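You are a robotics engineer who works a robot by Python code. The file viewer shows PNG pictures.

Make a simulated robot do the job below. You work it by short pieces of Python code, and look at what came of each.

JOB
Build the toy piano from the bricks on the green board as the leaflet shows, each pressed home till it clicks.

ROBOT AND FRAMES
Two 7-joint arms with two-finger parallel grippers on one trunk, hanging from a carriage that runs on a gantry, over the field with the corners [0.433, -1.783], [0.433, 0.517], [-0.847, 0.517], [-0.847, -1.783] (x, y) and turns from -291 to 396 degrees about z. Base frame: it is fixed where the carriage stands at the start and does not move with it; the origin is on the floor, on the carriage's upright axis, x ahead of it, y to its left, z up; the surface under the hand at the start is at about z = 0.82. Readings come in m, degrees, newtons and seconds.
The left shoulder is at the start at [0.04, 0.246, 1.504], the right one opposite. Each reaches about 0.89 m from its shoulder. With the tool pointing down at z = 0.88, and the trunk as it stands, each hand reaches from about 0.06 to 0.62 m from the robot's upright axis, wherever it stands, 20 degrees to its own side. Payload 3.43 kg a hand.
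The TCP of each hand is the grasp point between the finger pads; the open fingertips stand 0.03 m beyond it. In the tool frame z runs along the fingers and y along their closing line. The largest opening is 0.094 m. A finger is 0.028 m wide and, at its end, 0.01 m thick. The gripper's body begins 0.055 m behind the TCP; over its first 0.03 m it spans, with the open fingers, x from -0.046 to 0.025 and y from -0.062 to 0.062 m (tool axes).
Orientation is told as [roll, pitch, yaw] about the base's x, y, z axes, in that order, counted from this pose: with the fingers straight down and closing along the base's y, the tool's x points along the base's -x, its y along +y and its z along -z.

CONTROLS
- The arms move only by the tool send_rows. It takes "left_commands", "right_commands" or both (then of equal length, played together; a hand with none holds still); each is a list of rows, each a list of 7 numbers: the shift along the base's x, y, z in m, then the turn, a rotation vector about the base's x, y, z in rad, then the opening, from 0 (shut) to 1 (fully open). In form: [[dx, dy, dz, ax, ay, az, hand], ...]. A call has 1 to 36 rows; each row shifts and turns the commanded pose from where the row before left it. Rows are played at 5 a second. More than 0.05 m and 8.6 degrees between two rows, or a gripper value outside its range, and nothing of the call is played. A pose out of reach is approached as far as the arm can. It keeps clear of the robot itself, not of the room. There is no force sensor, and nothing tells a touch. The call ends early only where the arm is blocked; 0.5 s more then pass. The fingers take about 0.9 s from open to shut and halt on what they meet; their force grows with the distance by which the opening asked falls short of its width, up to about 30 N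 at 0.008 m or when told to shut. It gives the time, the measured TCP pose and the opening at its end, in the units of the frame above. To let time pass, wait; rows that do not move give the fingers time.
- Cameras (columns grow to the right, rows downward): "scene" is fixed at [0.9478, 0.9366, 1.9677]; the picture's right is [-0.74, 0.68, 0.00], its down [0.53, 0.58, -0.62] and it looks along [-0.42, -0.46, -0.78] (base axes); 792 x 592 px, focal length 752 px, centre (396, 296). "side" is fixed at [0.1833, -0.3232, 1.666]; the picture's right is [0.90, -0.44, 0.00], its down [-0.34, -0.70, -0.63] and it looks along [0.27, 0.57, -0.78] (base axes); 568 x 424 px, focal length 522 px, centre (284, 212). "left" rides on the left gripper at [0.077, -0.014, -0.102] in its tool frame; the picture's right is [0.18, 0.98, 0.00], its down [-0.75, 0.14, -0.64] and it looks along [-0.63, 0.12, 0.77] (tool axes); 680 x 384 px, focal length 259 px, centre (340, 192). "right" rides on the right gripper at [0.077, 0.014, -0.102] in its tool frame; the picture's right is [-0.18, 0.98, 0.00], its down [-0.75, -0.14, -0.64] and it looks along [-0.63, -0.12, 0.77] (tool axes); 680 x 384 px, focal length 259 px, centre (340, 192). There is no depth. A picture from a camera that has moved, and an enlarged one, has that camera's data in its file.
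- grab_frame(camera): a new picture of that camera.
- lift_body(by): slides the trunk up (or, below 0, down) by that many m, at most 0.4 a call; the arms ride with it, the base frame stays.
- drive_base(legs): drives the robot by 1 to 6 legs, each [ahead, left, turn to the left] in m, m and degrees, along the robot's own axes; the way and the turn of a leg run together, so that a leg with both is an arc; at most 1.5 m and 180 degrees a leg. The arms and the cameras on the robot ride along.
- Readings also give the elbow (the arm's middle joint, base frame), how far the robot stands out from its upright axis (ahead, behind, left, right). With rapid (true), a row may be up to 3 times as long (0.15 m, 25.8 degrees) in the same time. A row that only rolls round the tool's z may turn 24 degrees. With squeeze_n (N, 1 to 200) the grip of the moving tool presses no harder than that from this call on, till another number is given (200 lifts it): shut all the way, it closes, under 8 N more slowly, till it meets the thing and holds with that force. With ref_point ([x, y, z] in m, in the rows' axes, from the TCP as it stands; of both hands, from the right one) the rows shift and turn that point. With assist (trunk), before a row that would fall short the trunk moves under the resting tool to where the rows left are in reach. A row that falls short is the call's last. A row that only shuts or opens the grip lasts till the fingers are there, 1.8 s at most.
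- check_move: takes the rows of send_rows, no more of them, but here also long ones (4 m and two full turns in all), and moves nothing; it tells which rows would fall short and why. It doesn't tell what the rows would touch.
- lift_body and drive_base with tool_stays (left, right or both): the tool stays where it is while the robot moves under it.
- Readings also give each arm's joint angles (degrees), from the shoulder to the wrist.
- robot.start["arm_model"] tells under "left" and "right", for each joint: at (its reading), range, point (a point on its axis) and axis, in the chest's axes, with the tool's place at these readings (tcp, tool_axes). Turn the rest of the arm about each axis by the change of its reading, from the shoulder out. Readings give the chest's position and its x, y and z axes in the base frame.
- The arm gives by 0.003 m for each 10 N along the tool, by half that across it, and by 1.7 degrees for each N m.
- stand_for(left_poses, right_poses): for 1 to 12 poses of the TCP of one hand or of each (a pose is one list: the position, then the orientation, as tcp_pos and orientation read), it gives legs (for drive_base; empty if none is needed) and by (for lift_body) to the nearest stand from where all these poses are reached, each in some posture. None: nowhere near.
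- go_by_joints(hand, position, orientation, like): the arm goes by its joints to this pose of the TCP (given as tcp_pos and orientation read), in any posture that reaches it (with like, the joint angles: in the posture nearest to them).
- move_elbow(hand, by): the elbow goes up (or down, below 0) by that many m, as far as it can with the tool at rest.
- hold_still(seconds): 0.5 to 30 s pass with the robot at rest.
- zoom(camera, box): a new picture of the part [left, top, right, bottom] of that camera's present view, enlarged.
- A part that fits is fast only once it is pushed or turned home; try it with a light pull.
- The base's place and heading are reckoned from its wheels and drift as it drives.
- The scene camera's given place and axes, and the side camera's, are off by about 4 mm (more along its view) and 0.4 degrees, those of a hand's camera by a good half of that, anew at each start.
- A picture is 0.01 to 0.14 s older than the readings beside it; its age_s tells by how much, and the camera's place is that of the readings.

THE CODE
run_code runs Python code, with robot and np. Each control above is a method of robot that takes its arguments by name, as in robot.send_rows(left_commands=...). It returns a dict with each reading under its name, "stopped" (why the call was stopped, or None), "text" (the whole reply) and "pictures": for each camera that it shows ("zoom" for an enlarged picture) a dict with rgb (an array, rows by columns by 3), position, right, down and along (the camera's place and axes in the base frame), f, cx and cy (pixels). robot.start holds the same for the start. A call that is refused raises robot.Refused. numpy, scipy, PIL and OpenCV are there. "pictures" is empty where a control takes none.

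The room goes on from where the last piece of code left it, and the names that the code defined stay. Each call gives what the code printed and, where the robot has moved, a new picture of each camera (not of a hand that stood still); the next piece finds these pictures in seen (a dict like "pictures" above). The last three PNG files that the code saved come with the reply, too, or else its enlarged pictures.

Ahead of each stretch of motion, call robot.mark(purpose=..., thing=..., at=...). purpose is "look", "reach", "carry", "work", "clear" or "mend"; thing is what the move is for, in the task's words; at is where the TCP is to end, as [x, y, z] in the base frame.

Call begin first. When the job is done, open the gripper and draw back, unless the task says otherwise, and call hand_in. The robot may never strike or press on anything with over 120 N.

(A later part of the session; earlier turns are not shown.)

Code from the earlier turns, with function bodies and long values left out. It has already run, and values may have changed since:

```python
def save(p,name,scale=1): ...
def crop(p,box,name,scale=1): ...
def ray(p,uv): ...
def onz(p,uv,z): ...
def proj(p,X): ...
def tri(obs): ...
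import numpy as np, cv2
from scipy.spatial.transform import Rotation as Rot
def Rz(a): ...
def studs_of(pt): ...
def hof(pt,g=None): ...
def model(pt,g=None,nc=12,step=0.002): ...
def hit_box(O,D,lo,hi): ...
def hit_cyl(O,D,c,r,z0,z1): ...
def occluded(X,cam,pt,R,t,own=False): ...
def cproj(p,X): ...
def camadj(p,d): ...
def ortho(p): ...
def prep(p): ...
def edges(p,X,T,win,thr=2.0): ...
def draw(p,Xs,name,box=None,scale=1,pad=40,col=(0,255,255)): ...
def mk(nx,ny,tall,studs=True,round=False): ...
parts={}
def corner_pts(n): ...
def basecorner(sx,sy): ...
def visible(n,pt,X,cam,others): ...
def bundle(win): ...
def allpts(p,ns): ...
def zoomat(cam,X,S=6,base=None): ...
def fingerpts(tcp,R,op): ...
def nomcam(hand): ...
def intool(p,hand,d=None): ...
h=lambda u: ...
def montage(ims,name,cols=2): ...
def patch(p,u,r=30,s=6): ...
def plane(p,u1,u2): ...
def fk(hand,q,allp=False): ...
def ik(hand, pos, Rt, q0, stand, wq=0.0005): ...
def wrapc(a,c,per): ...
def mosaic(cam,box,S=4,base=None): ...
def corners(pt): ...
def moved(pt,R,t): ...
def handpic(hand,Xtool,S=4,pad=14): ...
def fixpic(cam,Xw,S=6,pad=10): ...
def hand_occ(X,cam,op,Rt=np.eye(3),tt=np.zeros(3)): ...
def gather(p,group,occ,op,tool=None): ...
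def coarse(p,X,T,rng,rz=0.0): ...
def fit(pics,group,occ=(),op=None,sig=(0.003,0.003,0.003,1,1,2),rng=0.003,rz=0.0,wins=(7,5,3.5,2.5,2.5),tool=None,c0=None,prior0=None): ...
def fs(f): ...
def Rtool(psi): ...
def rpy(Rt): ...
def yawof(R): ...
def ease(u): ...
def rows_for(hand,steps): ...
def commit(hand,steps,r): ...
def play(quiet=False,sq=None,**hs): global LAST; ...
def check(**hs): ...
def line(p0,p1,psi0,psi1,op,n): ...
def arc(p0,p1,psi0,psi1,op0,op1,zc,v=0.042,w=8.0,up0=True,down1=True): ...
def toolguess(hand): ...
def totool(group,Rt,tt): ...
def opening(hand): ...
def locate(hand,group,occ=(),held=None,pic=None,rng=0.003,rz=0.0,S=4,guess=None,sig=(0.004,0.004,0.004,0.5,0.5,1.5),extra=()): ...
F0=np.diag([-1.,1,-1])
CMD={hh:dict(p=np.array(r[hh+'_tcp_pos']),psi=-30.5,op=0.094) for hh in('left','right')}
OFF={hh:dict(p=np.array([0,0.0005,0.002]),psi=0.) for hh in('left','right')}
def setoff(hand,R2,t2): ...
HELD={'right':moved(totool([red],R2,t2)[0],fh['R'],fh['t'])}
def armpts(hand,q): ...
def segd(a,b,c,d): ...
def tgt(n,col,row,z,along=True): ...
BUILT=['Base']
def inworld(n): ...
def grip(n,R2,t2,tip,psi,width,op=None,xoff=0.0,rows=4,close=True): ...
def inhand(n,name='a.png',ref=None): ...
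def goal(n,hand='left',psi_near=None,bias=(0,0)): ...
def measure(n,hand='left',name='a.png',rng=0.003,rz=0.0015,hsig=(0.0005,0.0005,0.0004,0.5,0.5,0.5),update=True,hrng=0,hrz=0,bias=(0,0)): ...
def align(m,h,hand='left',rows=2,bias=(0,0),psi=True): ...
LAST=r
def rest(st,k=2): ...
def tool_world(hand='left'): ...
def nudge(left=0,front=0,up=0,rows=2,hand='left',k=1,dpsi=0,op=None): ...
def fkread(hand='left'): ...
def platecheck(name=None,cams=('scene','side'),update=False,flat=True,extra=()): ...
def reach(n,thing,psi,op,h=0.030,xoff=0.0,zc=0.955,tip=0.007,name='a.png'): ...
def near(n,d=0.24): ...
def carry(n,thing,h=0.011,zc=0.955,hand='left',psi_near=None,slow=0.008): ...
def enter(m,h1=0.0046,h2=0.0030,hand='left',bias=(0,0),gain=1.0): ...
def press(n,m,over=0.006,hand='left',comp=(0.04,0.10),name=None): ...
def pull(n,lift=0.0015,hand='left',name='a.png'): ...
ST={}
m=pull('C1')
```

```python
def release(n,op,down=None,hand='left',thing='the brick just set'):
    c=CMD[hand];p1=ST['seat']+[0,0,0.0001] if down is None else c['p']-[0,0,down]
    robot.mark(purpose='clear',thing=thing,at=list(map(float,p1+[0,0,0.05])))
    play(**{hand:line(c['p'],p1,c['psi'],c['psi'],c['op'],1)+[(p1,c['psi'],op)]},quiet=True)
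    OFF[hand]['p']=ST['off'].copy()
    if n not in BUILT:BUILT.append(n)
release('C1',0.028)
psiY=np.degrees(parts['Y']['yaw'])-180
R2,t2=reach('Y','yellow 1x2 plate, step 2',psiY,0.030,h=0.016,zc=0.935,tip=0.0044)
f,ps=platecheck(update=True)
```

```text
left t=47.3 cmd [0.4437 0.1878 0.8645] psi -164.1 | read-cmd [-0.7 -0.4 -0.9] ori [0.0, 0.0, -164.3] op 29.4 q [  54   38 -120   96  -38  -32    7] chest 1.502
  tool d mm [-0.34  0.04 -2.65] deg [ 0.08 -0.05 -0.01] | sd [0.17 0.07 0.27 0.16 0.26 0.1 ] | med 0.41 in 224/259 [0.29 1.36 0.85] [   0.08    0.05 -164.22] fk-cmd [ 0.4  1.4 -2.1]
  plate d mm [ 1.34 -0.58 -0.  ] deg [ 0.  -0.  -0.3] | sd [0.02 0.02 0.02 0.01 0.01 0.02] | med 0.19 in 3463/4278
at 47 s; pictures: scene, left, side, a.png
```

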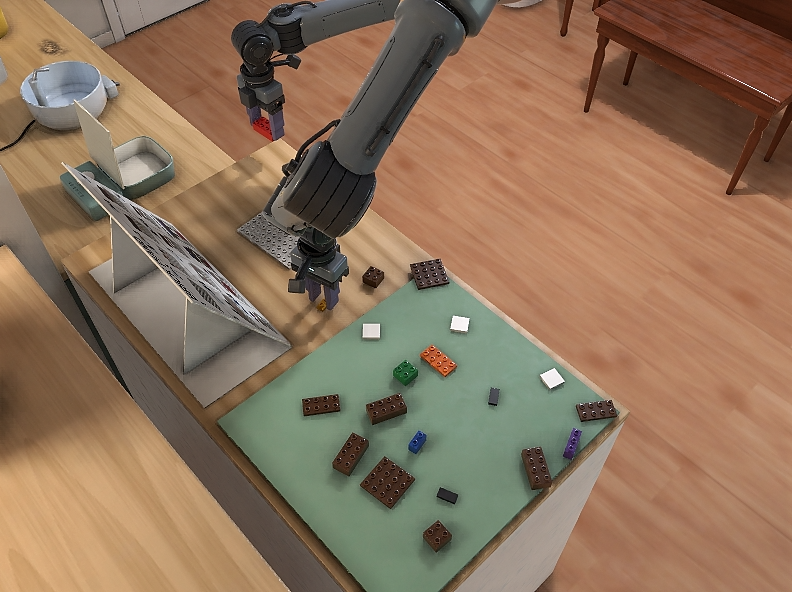

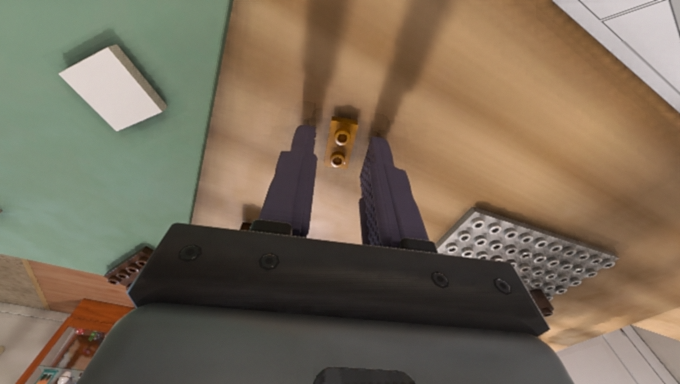

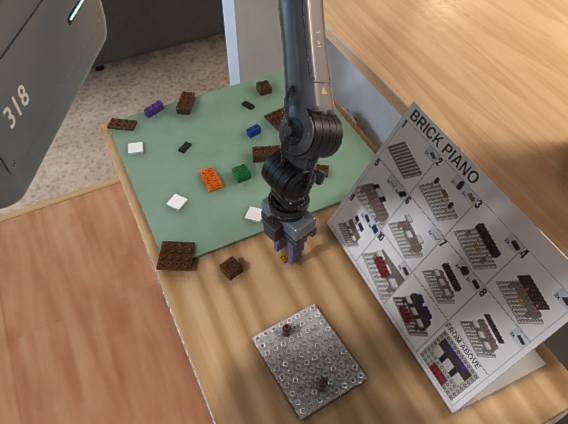

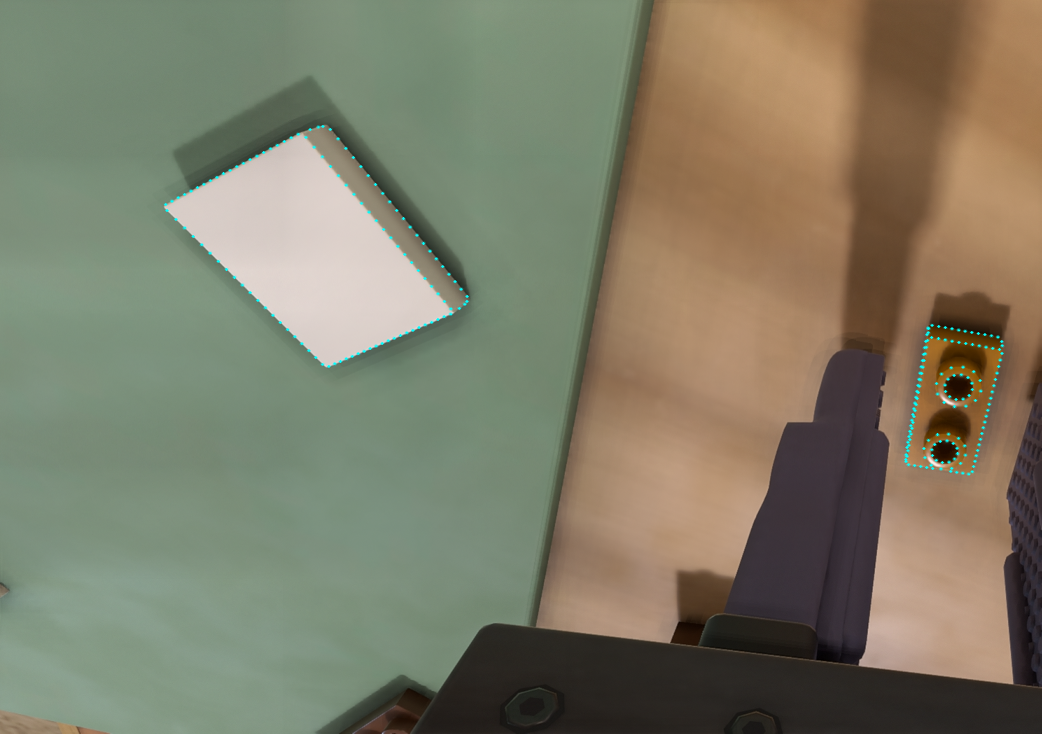

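```python
def refs(n): return near(n)+([inworld(k) for k in BUILT] if np.linalg.norm(parts[n]['t']-parts['Base']['t'])<0.3 else [])
def relook(n,name=None,rng=0.002,rz=0.002):
    R2,t2,f,pic=locate('left',refs(n),rng=rng,rz=rz);setoff('left',R2,t2)
    pt=totool([parts[n]],R2,t2)[0]
    print('  tool',fs(f),(OFF['left']['p']*1000).round(2),rpy(R2).round(2));print('  part in tool',(pt['t']*1000).round(2),'yaw',round(wrapc(yawof(F0@pt['R']),0,90),2))
    if name: draw(pic,f['X'][0],name,box=[0,0,*pic['rgb'].shape[1::-1]],scale=0.6)
    return R2,t2
def lower(n,tip,psi,op=None,xoff=0.0,rows=4,dz=0.0):
    c=CMD['left'];pt=parts[n]
    g=pt['t']+[0,0,0.030+tip-dz]+Rtool(psi)@np.array([xoff,0,0])-OFF['left']['p']
    play(left=rest(line(c['p'],g,c['psi'],psi-OFF['left']['psi'],op or c['op'],rows),1))
setoff('left',R2,t2);R2,t2=relook('Y')
lower('Y',0.0044,psiY,op=0.024,dz=0.001)
R2,t2=relook('Y','a.png')
```

```text
tool d mm [ 0.04 -0.05 -0.06] deg [ 0.02  0.06 -0.04] | sd [0.04 0.05 0.07 0.05 0.16 0.02] | med 0.27 in 702/756 [0.29 1.32 0.79] [   0.02   -0.06 -164.26]
  part in tool [-0.27  0.02 43.29] yaw 0.05
left t=48.6 cmd [0.4434 0.1877 0.8546] psi -164.1 | read-cmd [-0.1  0.9 -0.1] ori [0.0, -0.1, -164.2] op 24.3 q [  54   37 -120   94  -37  -32    6] chest 1.502
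  tool d mm [ 0.49 -0.09  1.  ] deg [ 0.01  0.07 -0.02] | sd [0.05 0.04 0.06 0.05 0.18 0.02] | med 0.32 in 556/604 [-0.12  1.12  1.79] [   0.01   -0.07 -164.24]
  part in tool [ 0.5  -0.09 34.4 ] yaw 0.02
at 49 s; pictures: scene, left, side, a.png
```

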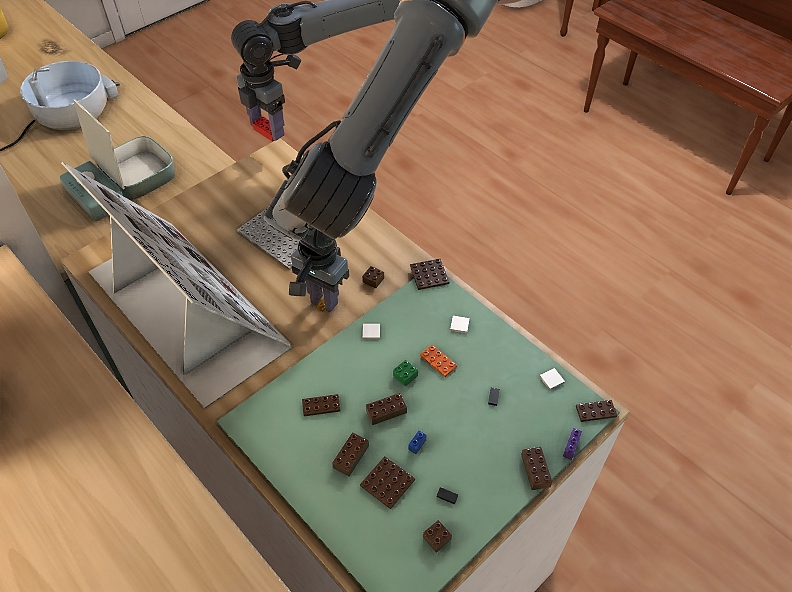

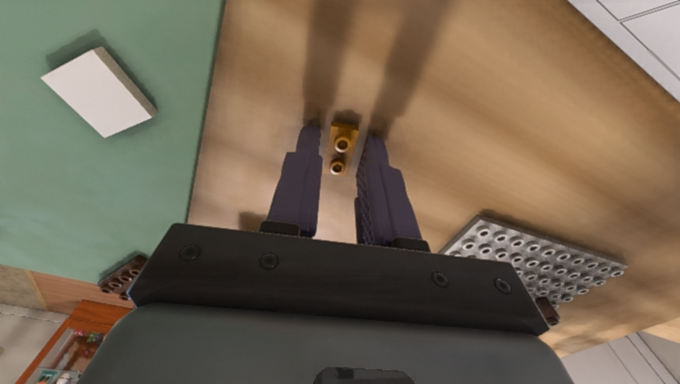

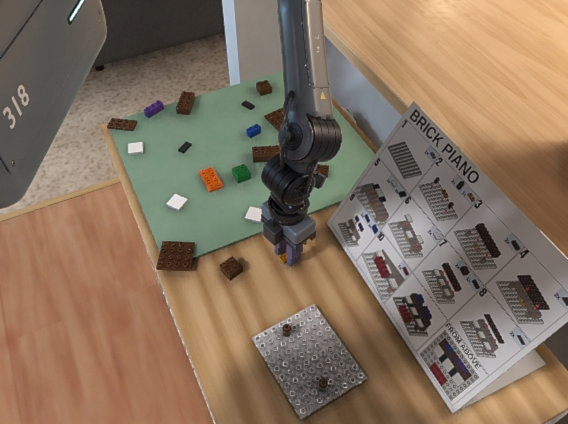

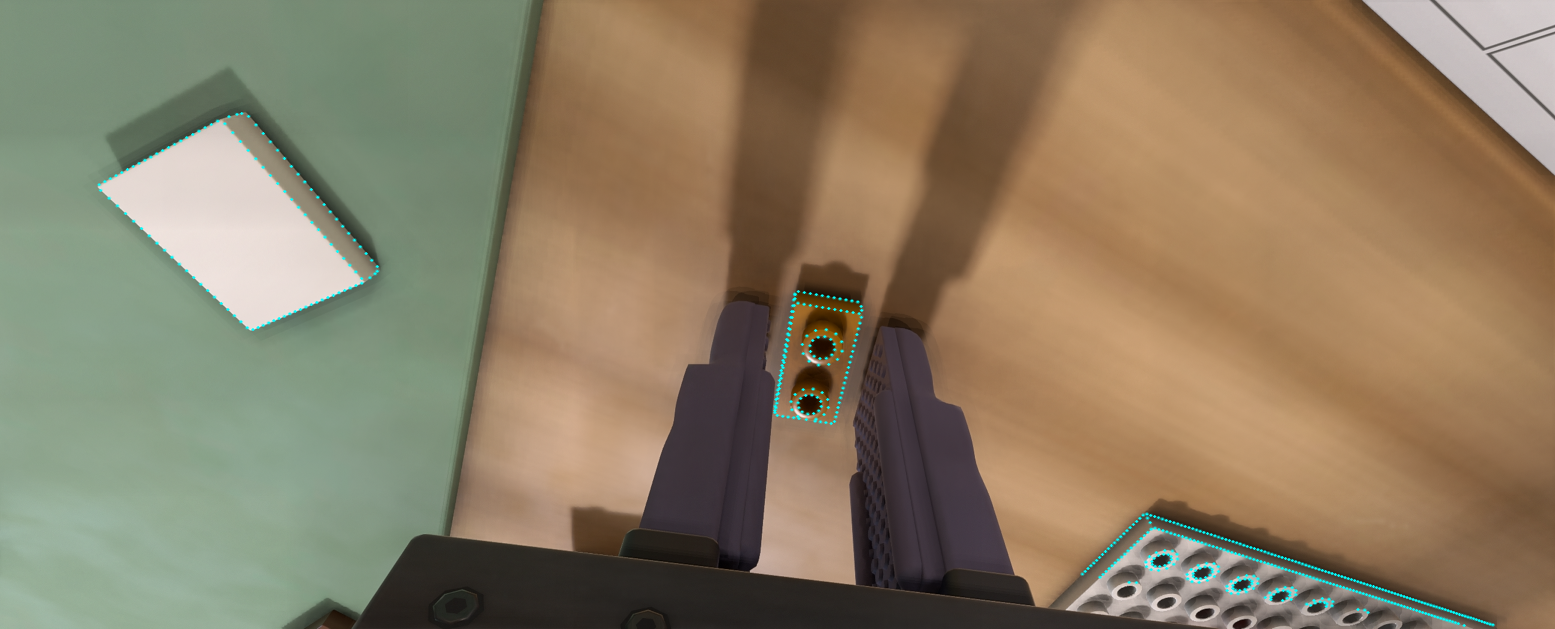

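```python
def shut(width,dz=0.0):
    c=CMD['left'];p=c['p']+[0,0,dz];o=max(0,width-0.011)
    play(left=([(p,c['psi'],c['op'])] if dz else [])+[(p,c['psi'],o)])
def inhand(n,name='b.png',ref=None):
    pt=parts[n]
    R2,t2,f,pic=locate('left',ref or [q for q in refs(n) if q is not pt],occ=[pt],extra=[pt],rng=0.002,rz=0.001)
    print('  tool',fs(f),((t2-CMD['left']['p'])*1000).round(2),rpy(R2).round(2))
    g=totool([pt],R2,t2)
    fh=fit(pic,g,op=opening('left'),rng=0.002,sig=(0.002,0.002,0.0003,1,1,0.01 if pt['round'] else 2));print('  part',fs(fh))
    HELD['left']=moved(g[0],fh['R'],fh['t']);print('  in hand',(HELD['left']['t']*1000).round(2),Rot.from_matrix(F0@HELD['left']['R']).as_euler('xyz',degrees=True).round(2))
    setoff('left',R2,t2)
    if name: draw(pic,fh['X'][0],name,pad=100,scale=1.5)
    return pic
shut(0.0156,dz=-0.0004)
pic=inhand('Y')
```

```text
left t=49.4 cmd [0.4434 0.1877 0.8542] psi -164.1 | read-cmd [-0.2  0.1  0.3] ori [0.0, -0.1, -164.2] op 14.8 q [  53   37 -120   94  -37  -32    6] chest 1.502
  tool d mm [ 0.07 -0.09 -0.72] deg [0.07 0.23 0.05] | sd [0.05 0.15 0.11 0.06 0.24 0.05] | med 0.32 in 436/440 [-0.07  1.07  1.07] [   0.07   -0.23 -164.19]
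  part d mm [-0.13 -0.2  -0.  ] deg [0.23 0.07 0.23] | sd [0.21 0.12 0.28 0.76 0.6  0.44] | med 0.49 in 72/92
  in hand [ 0.41 -0.38 33.28] [  0.3   -0.29 179.74]
at 49 s; pictures: scene, left, side, b.png
```

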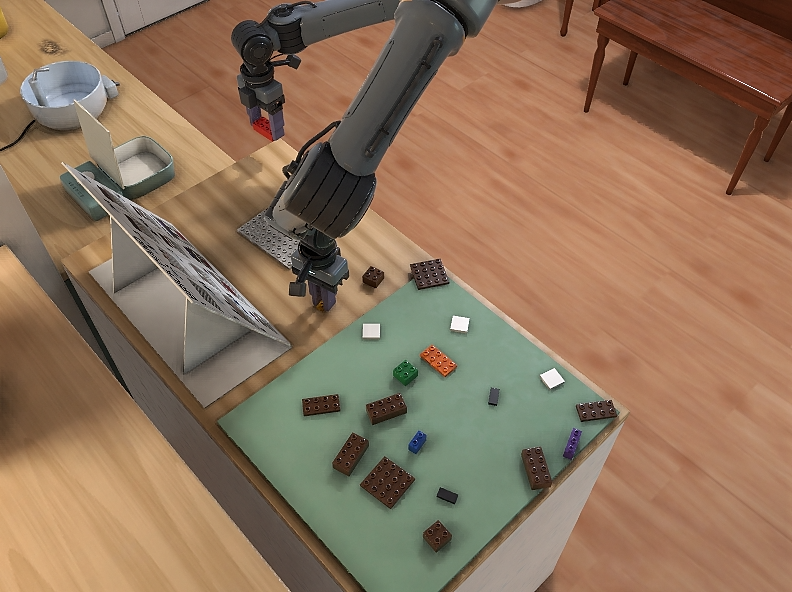

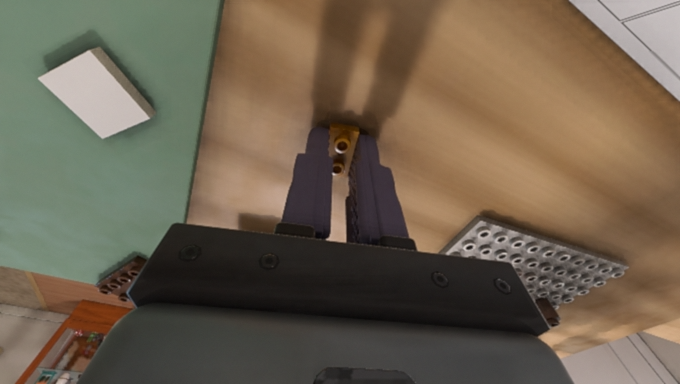

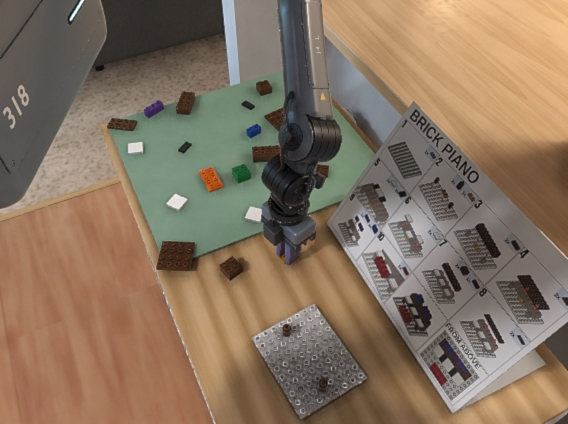

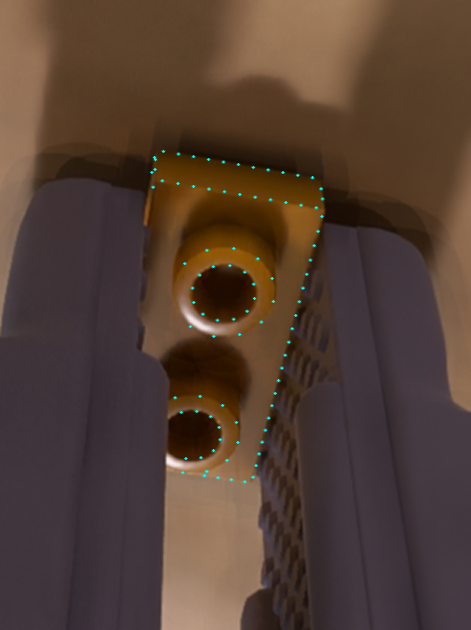

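```python
OFFP=dict(p=np.array([0.0,0.0015,0.0025]),psi=-0.2)
carry('Y','yellow 1x2 plate, step 2',h=0.009,zc=0.925)
m=measure('Y',update=False,rz=0.003)
```

```text
left t=53.3 cmd [ 0.3907 -0.0123  0.8681] psi -84.5 | read-cmd [0.2 0.7 1.4] ori [-0.1, 0.0, -84.8] op 14.8 q [ 44  10 -97  71 -58 -37  89] chest 1.503
  fk-cmd [0.5 0.9 0.6]
  tool d mm [-0.15 -0.62  0.9 ] deg [-0.1   0.06 -0.05] | sd [0.02 0.02 0.04 0.05 0.05 0.02] | med 0.34 in 1242/1363 off [0.65 1.74 3.4 ] [ -0.1   -0.06 -84.79]
  part d mm [ 0.02 -0.05  0.03] deg [0.12 0.16 0.02] | sd [0.21 0.1  0.32 0.46 0.4  0.32] | med 0.42 in 78/92 in hand [ 0.43 -0.43 33.31]
  ERR part-seat mm (left,front,up) [ 0.16 -0.56  9.87] deg [ 0.34  0.55 -0.07]
at 53 s; pictures: scene, left, side, a.png
```

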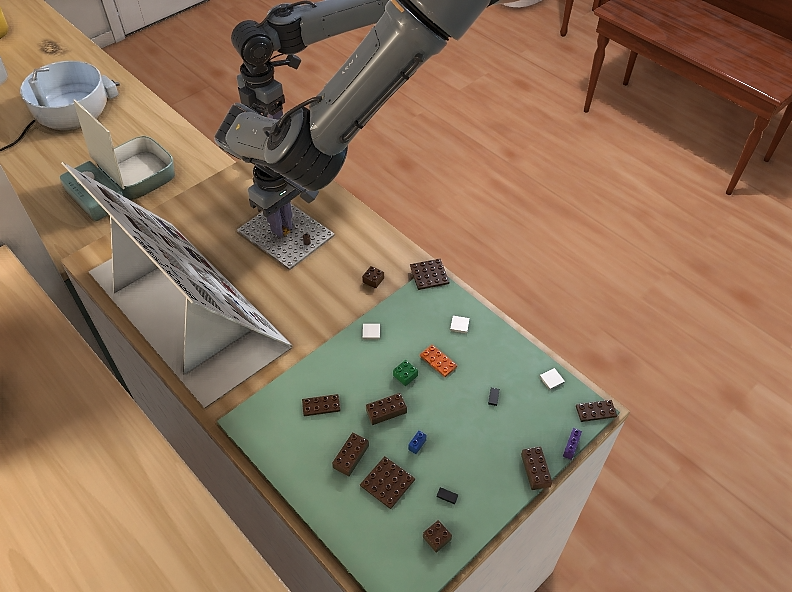

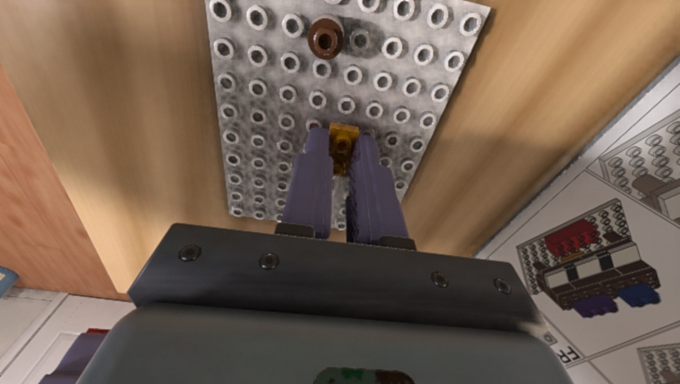

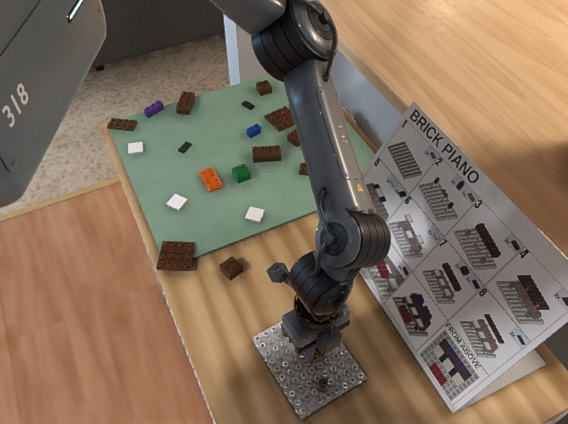

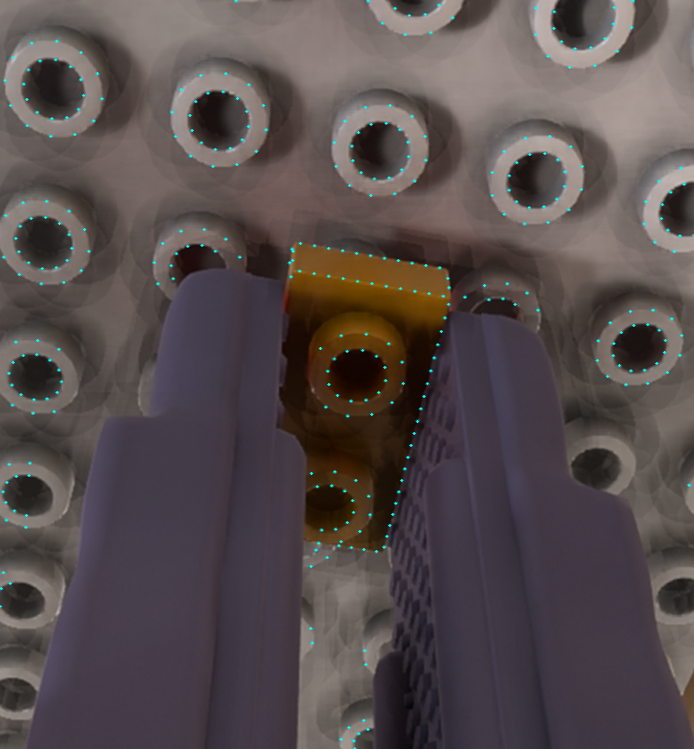

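```python
robot.mark(purpose='work',thing='press the yellow plate home',at=list(map(float,goal('Y')[1])))
def settle_in(m,h2=0.003,hand='left',bias=(0,0)):
    st=align(m,0.0056,hand,rows=2,bias=bias);p=st[-1][0];d=0.0056-h2
    st+=[(p-[0,0,d*k],st[-1][1],st[-1][2]) for k in(0.3,0.65,1,1)]
    play(**{hand:st})
settle_in(m)
m=measure('Y',rng=0.001,rz=0.002,update=False)
```

```text
left t=54.6 cmd [ 0.3901 -0.0125  0.8613] psi -84.5 | read-cmd [ 0.8 -0.1  1.6] ori [-0.1, 0.0, -84.9] op 14.8 q [ 44   9 -97  70 -57 -37  88] chest 1.504
  tool d mm [-0.06  0.19  0.24] deg [-0.12  0.05 -0.12] | sd [0.02 0.02 0.04 0.05 0.05 0.02] | med 0.34 in 1169/1299 off [0.52 1.81 3.64] [ -0.12  -0.05 -84.85]
  part d mm [ 0.02 -0.05  0.01] deg [0.11 0.09 0.05] | sd [0.21 0.1  0.33 0.46 0.42 0.32] | med 0.49 in 76/92 in hand [ 0.43 -0.43 33.28]
  ERR part-seat mm (left,front,up) [0.1  0.14 3.26] deg [ 0.29  0.55 -0.16]
at 55 s; pictures: scene, left, side, a.png
```

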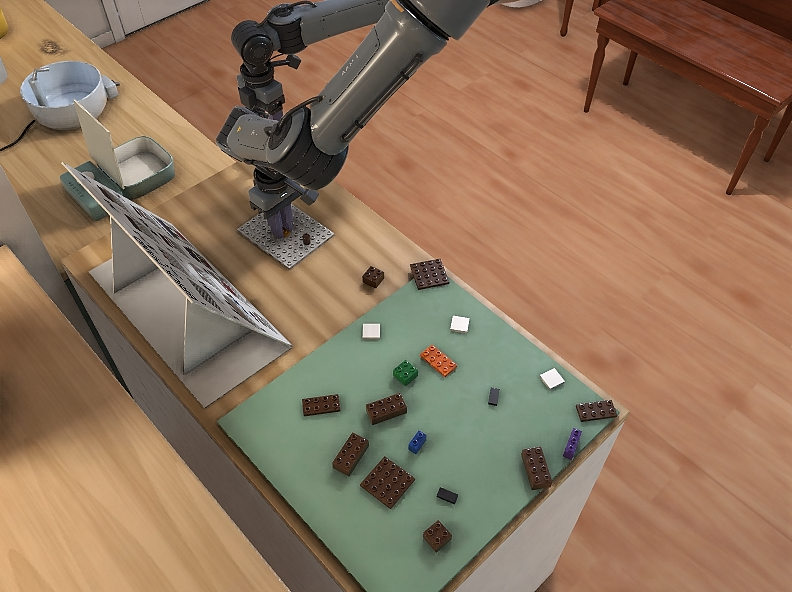

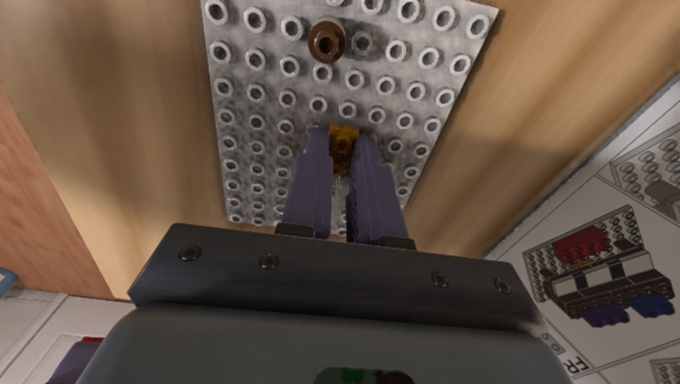

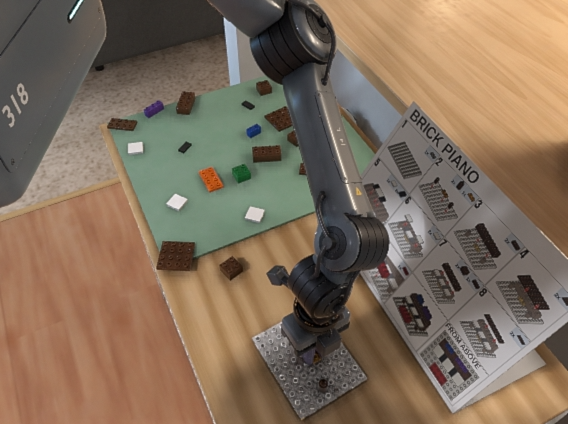

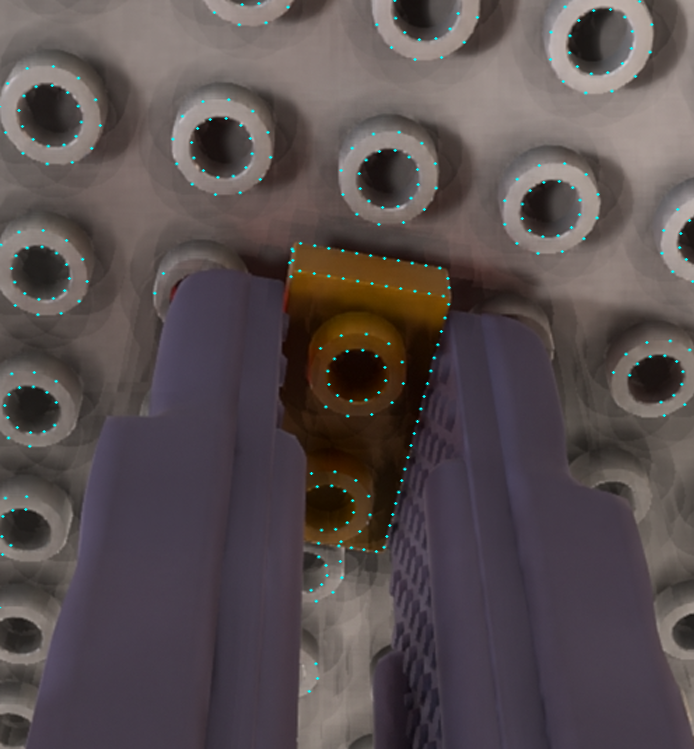

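```python
m=press('Y',m,over=0.005,comp=(0.1,0.2),name='b.png')
print('tip above seat',(m['t'][2]-0.03-inworld('Y')['t'][2])*1000)
m=pull('Y',lift=0.002)
```

```text
left t=55.5 cmd [ 0.3891 -0.0121  0.853 ] psi -84.5 | read-cmd [ 0.8 -0.5  6.9] ori [0.0, 0.0, -84.8] op 14.8 q [ 44   9 -97  69 -57 -37  88] chest 1.504
  tool d mm [0.07 0.07 0.75] deg [-0.05  0.02  0.03] | sd [0.02 0.02 0.04 0.05 0.05 0.02] | med 0.35 in 1171/1300 off [1.52 1.34 9.38] [ -0.05  -0.02 -84.81]
  part d mm [-0.03 -0.04  0.02] deg [0.03 0.02 0.06] | sd [0.24 0.11 0.44 0.45 0.42 0.25] | med 0.44 in 74/92 in hand [ 0.38 -0.42 33.3 ]
  ERR part-seat mm (left,front,up) [0.   0.13 0.73] deg [ 0.26  0.4  -0.12]
tip above seat 4.030706308199572
left t=56.4 cmd [ 0.3901 -0.0125  0.86  ] psi -84.5 | read-cmd [-0.2 -0.  -0.1] ori [0.0, 0.0, -84.8] op 14.8 q [ 44   9 -97  69 -57 -37  88] chest 1.503
  tool d mm [0.07 0.07 0.77] deg [-0.04  0.07  0.  ] | sd [0.02 0.02 0.04 0.05 0.05 0.02] | med 0.34 in 1168/1300 off [0.48 1.78 2.4 ] [ -0.04  -0.07 -84.81]
  part d mm [-0.03 -0.05  0.01] deg [0.03 0.01 0.11] | sd [0.2  0.1  0.33 0.46 0.42 0.32] | med 0.43 in 74/92 in hand [ 0.39 -0.43 33.28]
  ERR part-seat mm (left,front,up) [0.01 0.13 0.77] deg [ 0.2   0.39 -0.18]
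  plate lifted by about 1.2 mm reading says [-0.2 -0.   1.9]
at 56 s; pictures: scene, side, b.png, a.png
```

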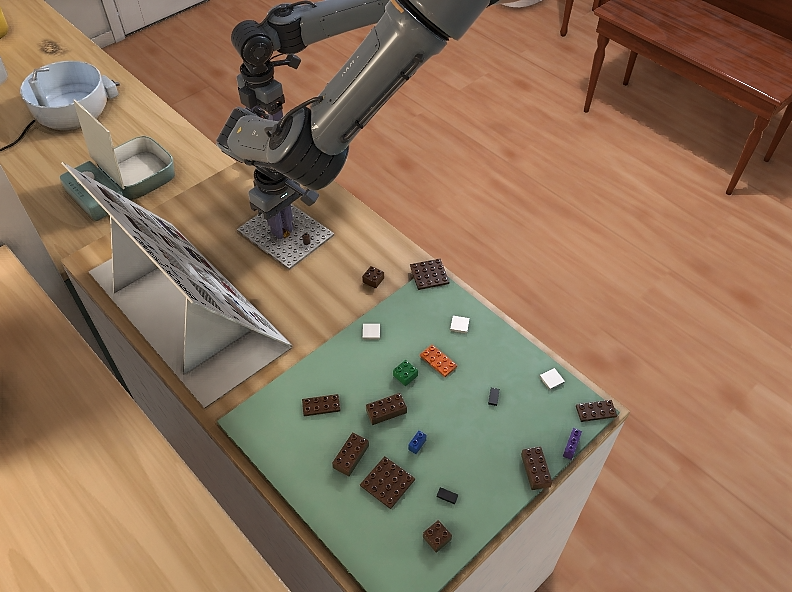

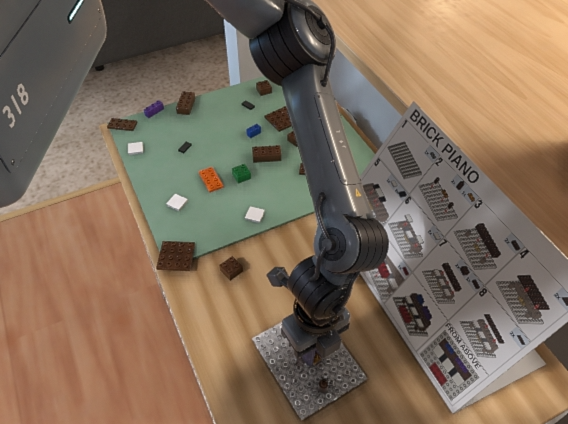

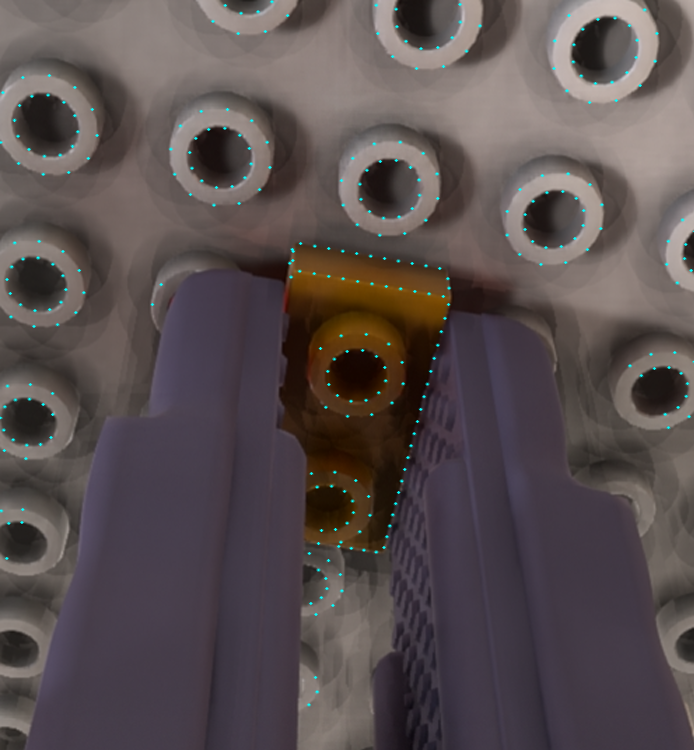

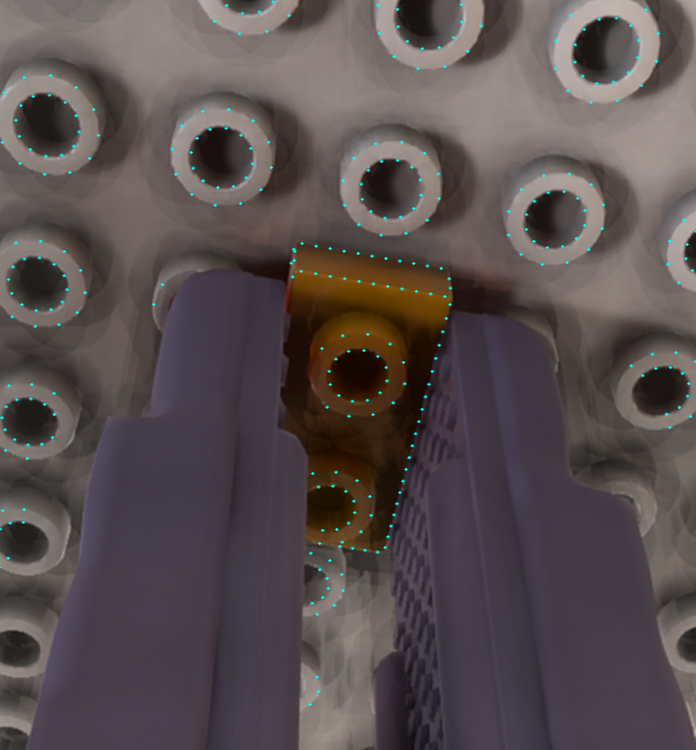

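```python
def lifted(name=None):
    grp=[inworld(k) for k in BUILT];X=np.vstack([corners(q) for q in grp])
    ps=[fixpic(c,X) for c in ('scene','side')]
    best=None
    for z0 in(0,0.0015):
        g=[moved(q,np.eye(3),np.array([0,0,z0])) for q in grp]
        f=fit(ps[::-1],g,op=opening('left'),tool=toolguess('left'),rng=0.003,sig=(0.003,0.003,0.003,1,1,2),c0=parts['Base']['t']+[0,0,z0],wins=(7,6,5,3.5,2.5,2.5))
        f['x'][2]+=z0
        if best is None or f['n']>best['n']:best=f
    print('  plate',fs(best))
    if name: montage([draw(p,X,None,box=[0,0,*p['rgb'].shape[1::-1]]) for p,X in zip(ps[::-1],best['X'])],name)
    return best
f=lifted('a.png')
```

```text
plate d mm [-0.07 -1.13 -0.11] deg [-0.02 -0.01  0.  ] | sd [0.03 0.04 0.04 0.06 0.05 0.02] | med 0.17 in 2944/3036
at 56 s; pictures: a.png
```

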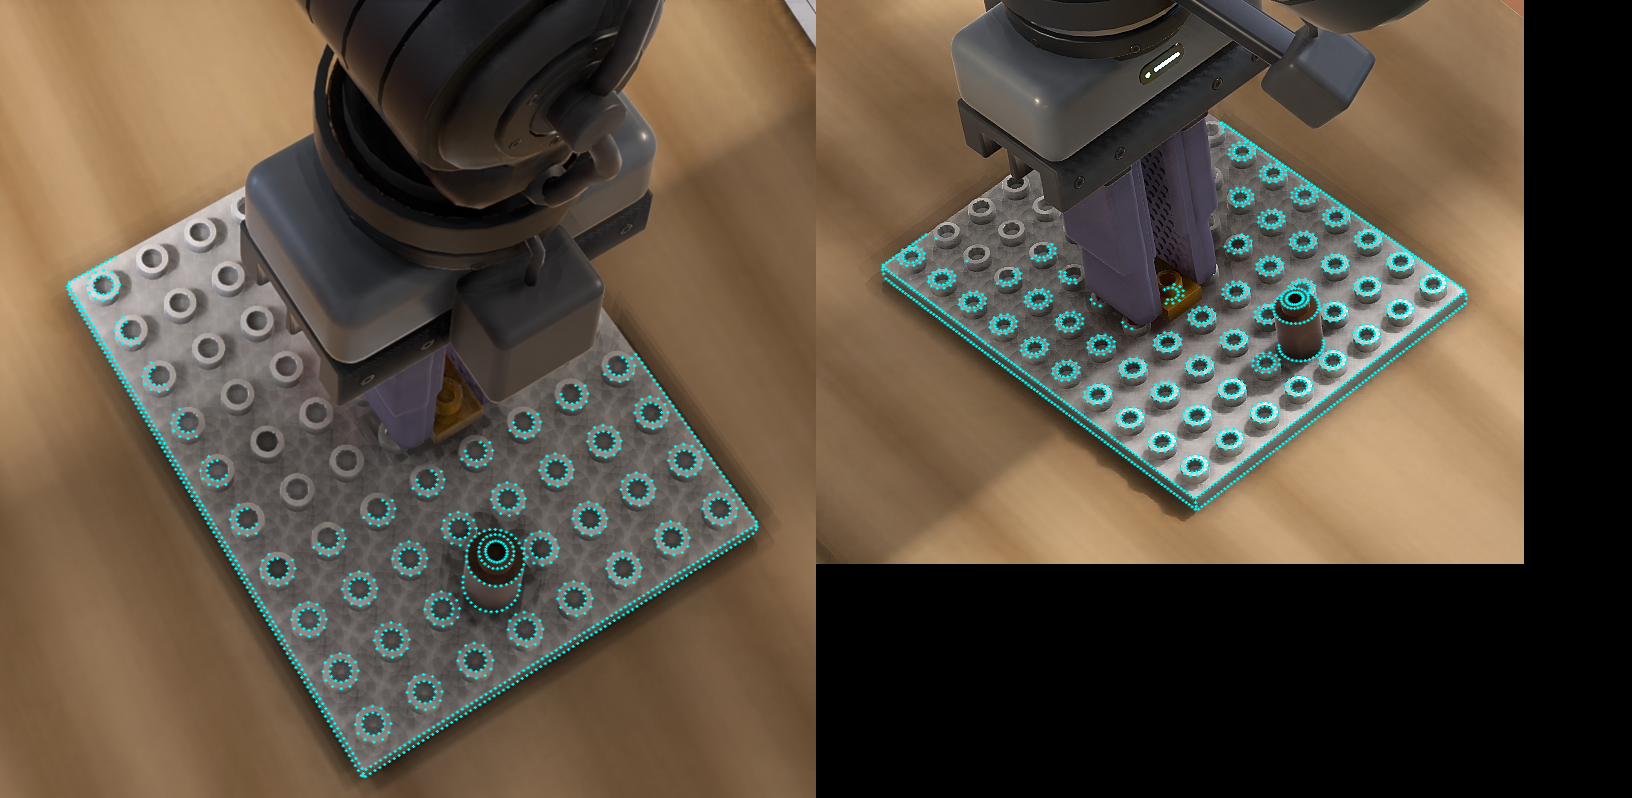

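```python
b=parts['Base'];b['t']=b['t']+np.r_[f['x'][:2],0]
def seatcheck(n,hand='left',name='a.png',rz=0.003):
    """height of the released part n over its seat, from the hand camera"""
    grp=[inworld(k) for k in BUILT if k!=n];T=inworld(n)
    R2,t2,f,pic=locate(hand,grp,occ=[T],extra=[T],rng=0.003,rz=rz);setoff(hand,R2,t2)
    g=totool([T],R2,t2)
    fh=fit(pic,g,occ=totool(grp,R2,t2),op=opening(hand),rng=0.0001,rz=0.003,sig=(0.00008,0.00008,0.003,1,1,0.1))
    print('  tool',fs(f),(OFF[hand]['p']*1000).round(2),'tip over seat %.2f'%((t2[2]-0.03-T['t'][2])*1000));print('  part',fs(fh),' => height over seat %.2f'%(-fh['x'][2]*1000))
    HELD[hand]=moved(g[0],fh['R'],fh['t'])
    if name: draw(pic,fh['X'][0],name,pad=120,scale=1.5)
    return R2,t2,fh
robot.mark(purpose='work',thing='grip the yellow plate by its studs and press it home',at=list(map(float,inworld('Y')['t']+[0,0,0.036])))
c=CMD['left'];p=c['p'].copy()
play(left=[(p,c['psi'],0.021)]+rest(line(p,p+[0,0,0.0035],c['psi'],c['psi'],0.021,2),1))
OFF['left']['p']=np.array([0.0005,0.001,0.003])
R2,t2,fh=seatcheck('Y')
```

```text
left t=58.0 cmd [ 0.3901 -0.0125  0.8635] psi -84.5 | read-cmd [ 0.2 -0.7  1.1] ori [0.1, 0.0, -84.6] op 20.9 q [ 44   9 -96  70 -58 -37  88] chest 1.503
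  tool d mm [ 0.3   0.38 -0.04] deg [-0.01  0.1  -0.15] | sd [0.02 0.02 0.04 0.05 0.05 0.02] | med 0.34 in 1197/1321 [0.15 0.72 2.96] tip over seat 8.11
  part d mm [ 0.01  0.02 -0.84] deg [ 0.04 -0.1  -0.  ] | sd [0.08 0.06 0.21 0.57 0.52 0.1 ] | med 0.52 in 103/117  => height over seat 0.84
at 58 s; pictures: scene, left, side, a.png
```

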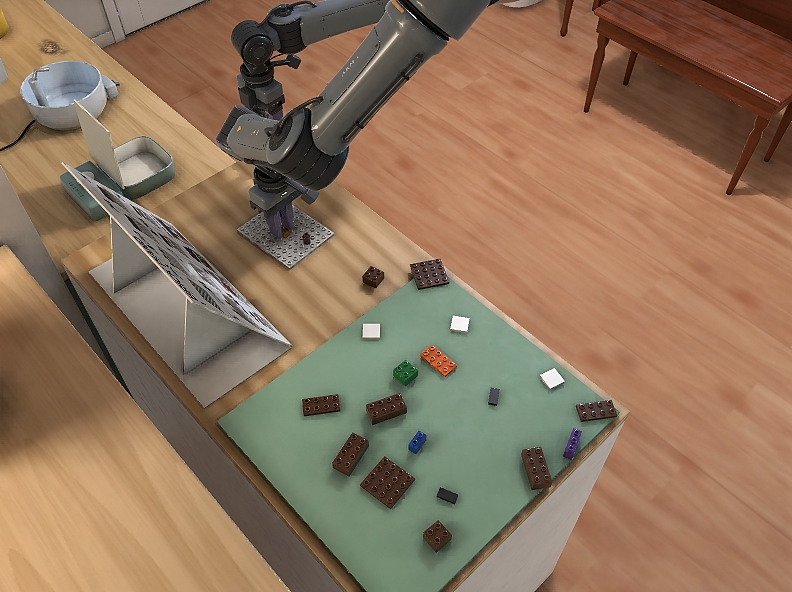

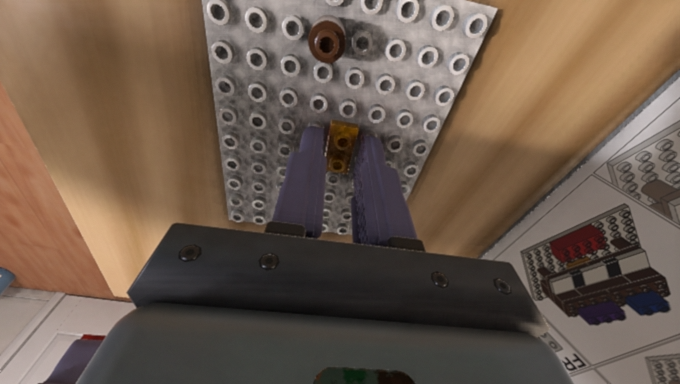

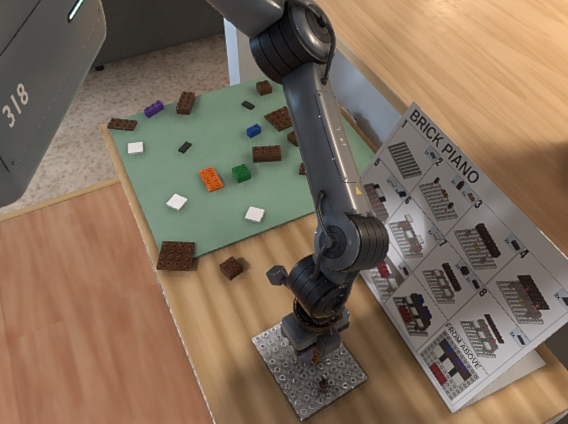

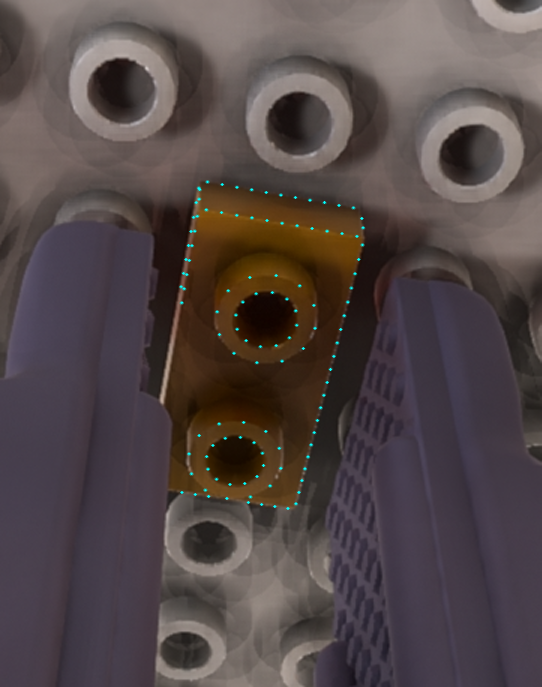

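```python
c=CMD['left'];play(left=[(c['p'],c['psi'],0.0)])
m=measure('Y',rng=0.001,rz=0.001,update=True,name=None)
m=press('Y',m,over=0.008,comp=(0.1,0.2),name='b.png')
print('tip above seat',(m['t'][2]-0.03-inworld('Y')['t'][2])*1000)
HELD['left']=totool([m['W']],m['R'],m['t'])[0]
m=pull('Y',lift=0.002)
f=lifted()
```

```text
left t=58.8 cmd [ 0.3901 -0.0125  0.8635] psi -84.5 | read-cmd [ 0.2 -0.6  1.1] ori [0.1, 0.0, -84.6] op 8.3 q [ 44   9 -96  70 -58 -37  88] chest 1.503
  tool d mm [-0.03 -0.17  0.  ] deg [-0.01  0.08  0.  ] | sd [0.02 0.02 0.04 0.05 0.05 0.02] | med 0.35 in 1234/1362 off [0.32 0.81 2.97] [ -0.01  -0.08 -84.96]
  part d mm [-0.07 -0.19  0.04] deg [-0.04  0.09  0.01] | sd [0.2  0.15 0.36 0.48 0.46 0.42] | med 0.62 in 36/53 in hand [ 0.24 -0.23 37.3 ]
  ERR part-seat mm (left,front,up) [ 0.02 -0.    0.81] deg [ 0.01  0.   -0.01]
left t=59.7 cmd [ 0.3884 -0.0118  0.8547] psi -84.5 | read-cmd [ 1.4 -0.8  8.5] ori [0.3, -0.1, -84.5] op 8.3 q [ 44   9 -96  70 -57 -38  88] chest 1.505
  tool d mm [ 0.01 -0.01  0.13] deg [ 0.24  0.11 -0.04] | sd [0.02 0.02 0.04 0.05 0.05 0.02] | med 0.35 in 1251/1362 off [ 1.86  0.19 11.09] [  0.24  -0.11 -85.  ]
  part d mm [-0.03 -0.02  0.04] deg [-0.03  0.07  0.02] | sd [0.27 0.14 0.61 0.47 0.47 0.28] | med 0.59 in 34/52 in hand [ 0.21 -0.25 37.35]
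  ERR part-seat mm (left,front,up) [ 0.02 -0.03  0.08] deg [ 0.07 -0.28 -0.07]
tip above seat 7.430548651642388
left t=60.6 cmd [ 0.3901 -0.0125  0.8647] psi -84.5 | read-cmd [-1.   0.7  0.5] ori [0.0, 0.0, -84.6] op 8.3 q [ 44  10 -96  70 -58 -38  88] chest 1.505
  tool d mm [ 0.01 -0.03  0.15] deg [0.14 0.11 0.  ] | sd [0.02 0.02 0.04 0.05 0.05 0.02] | med 0.34 in 1240/1362 off [0.27 0.86 1.12] [  0.14  -0.11 -85.  ]
  part d mm [-0.02 -0.02  0.01] deg [-0.02  0.08  0.05] | sd [0.2  0.15 0.36 0.48 0.46 0.42] | med 0.56 in 35/51 in hand [ 0.19 -0.27 37.35]
  ERR part-seat mm (left,front,up) [ 0.01 -0.01  0.1 ] deg [ 0.14 -0.19 -0.12]
  plate lifted by about 1.8 mm reading says [-1.   0.7  2.5]
  plate d mm [-0.95  0.97  0.85] deg [0.02 0.13 0.49] | sd [0.03 0.03 0.04 0.05 0.05 0.02] | med 0.16 in 3025/3139
at 61 s; pictures: scene, left, side, b.png, a.png
```

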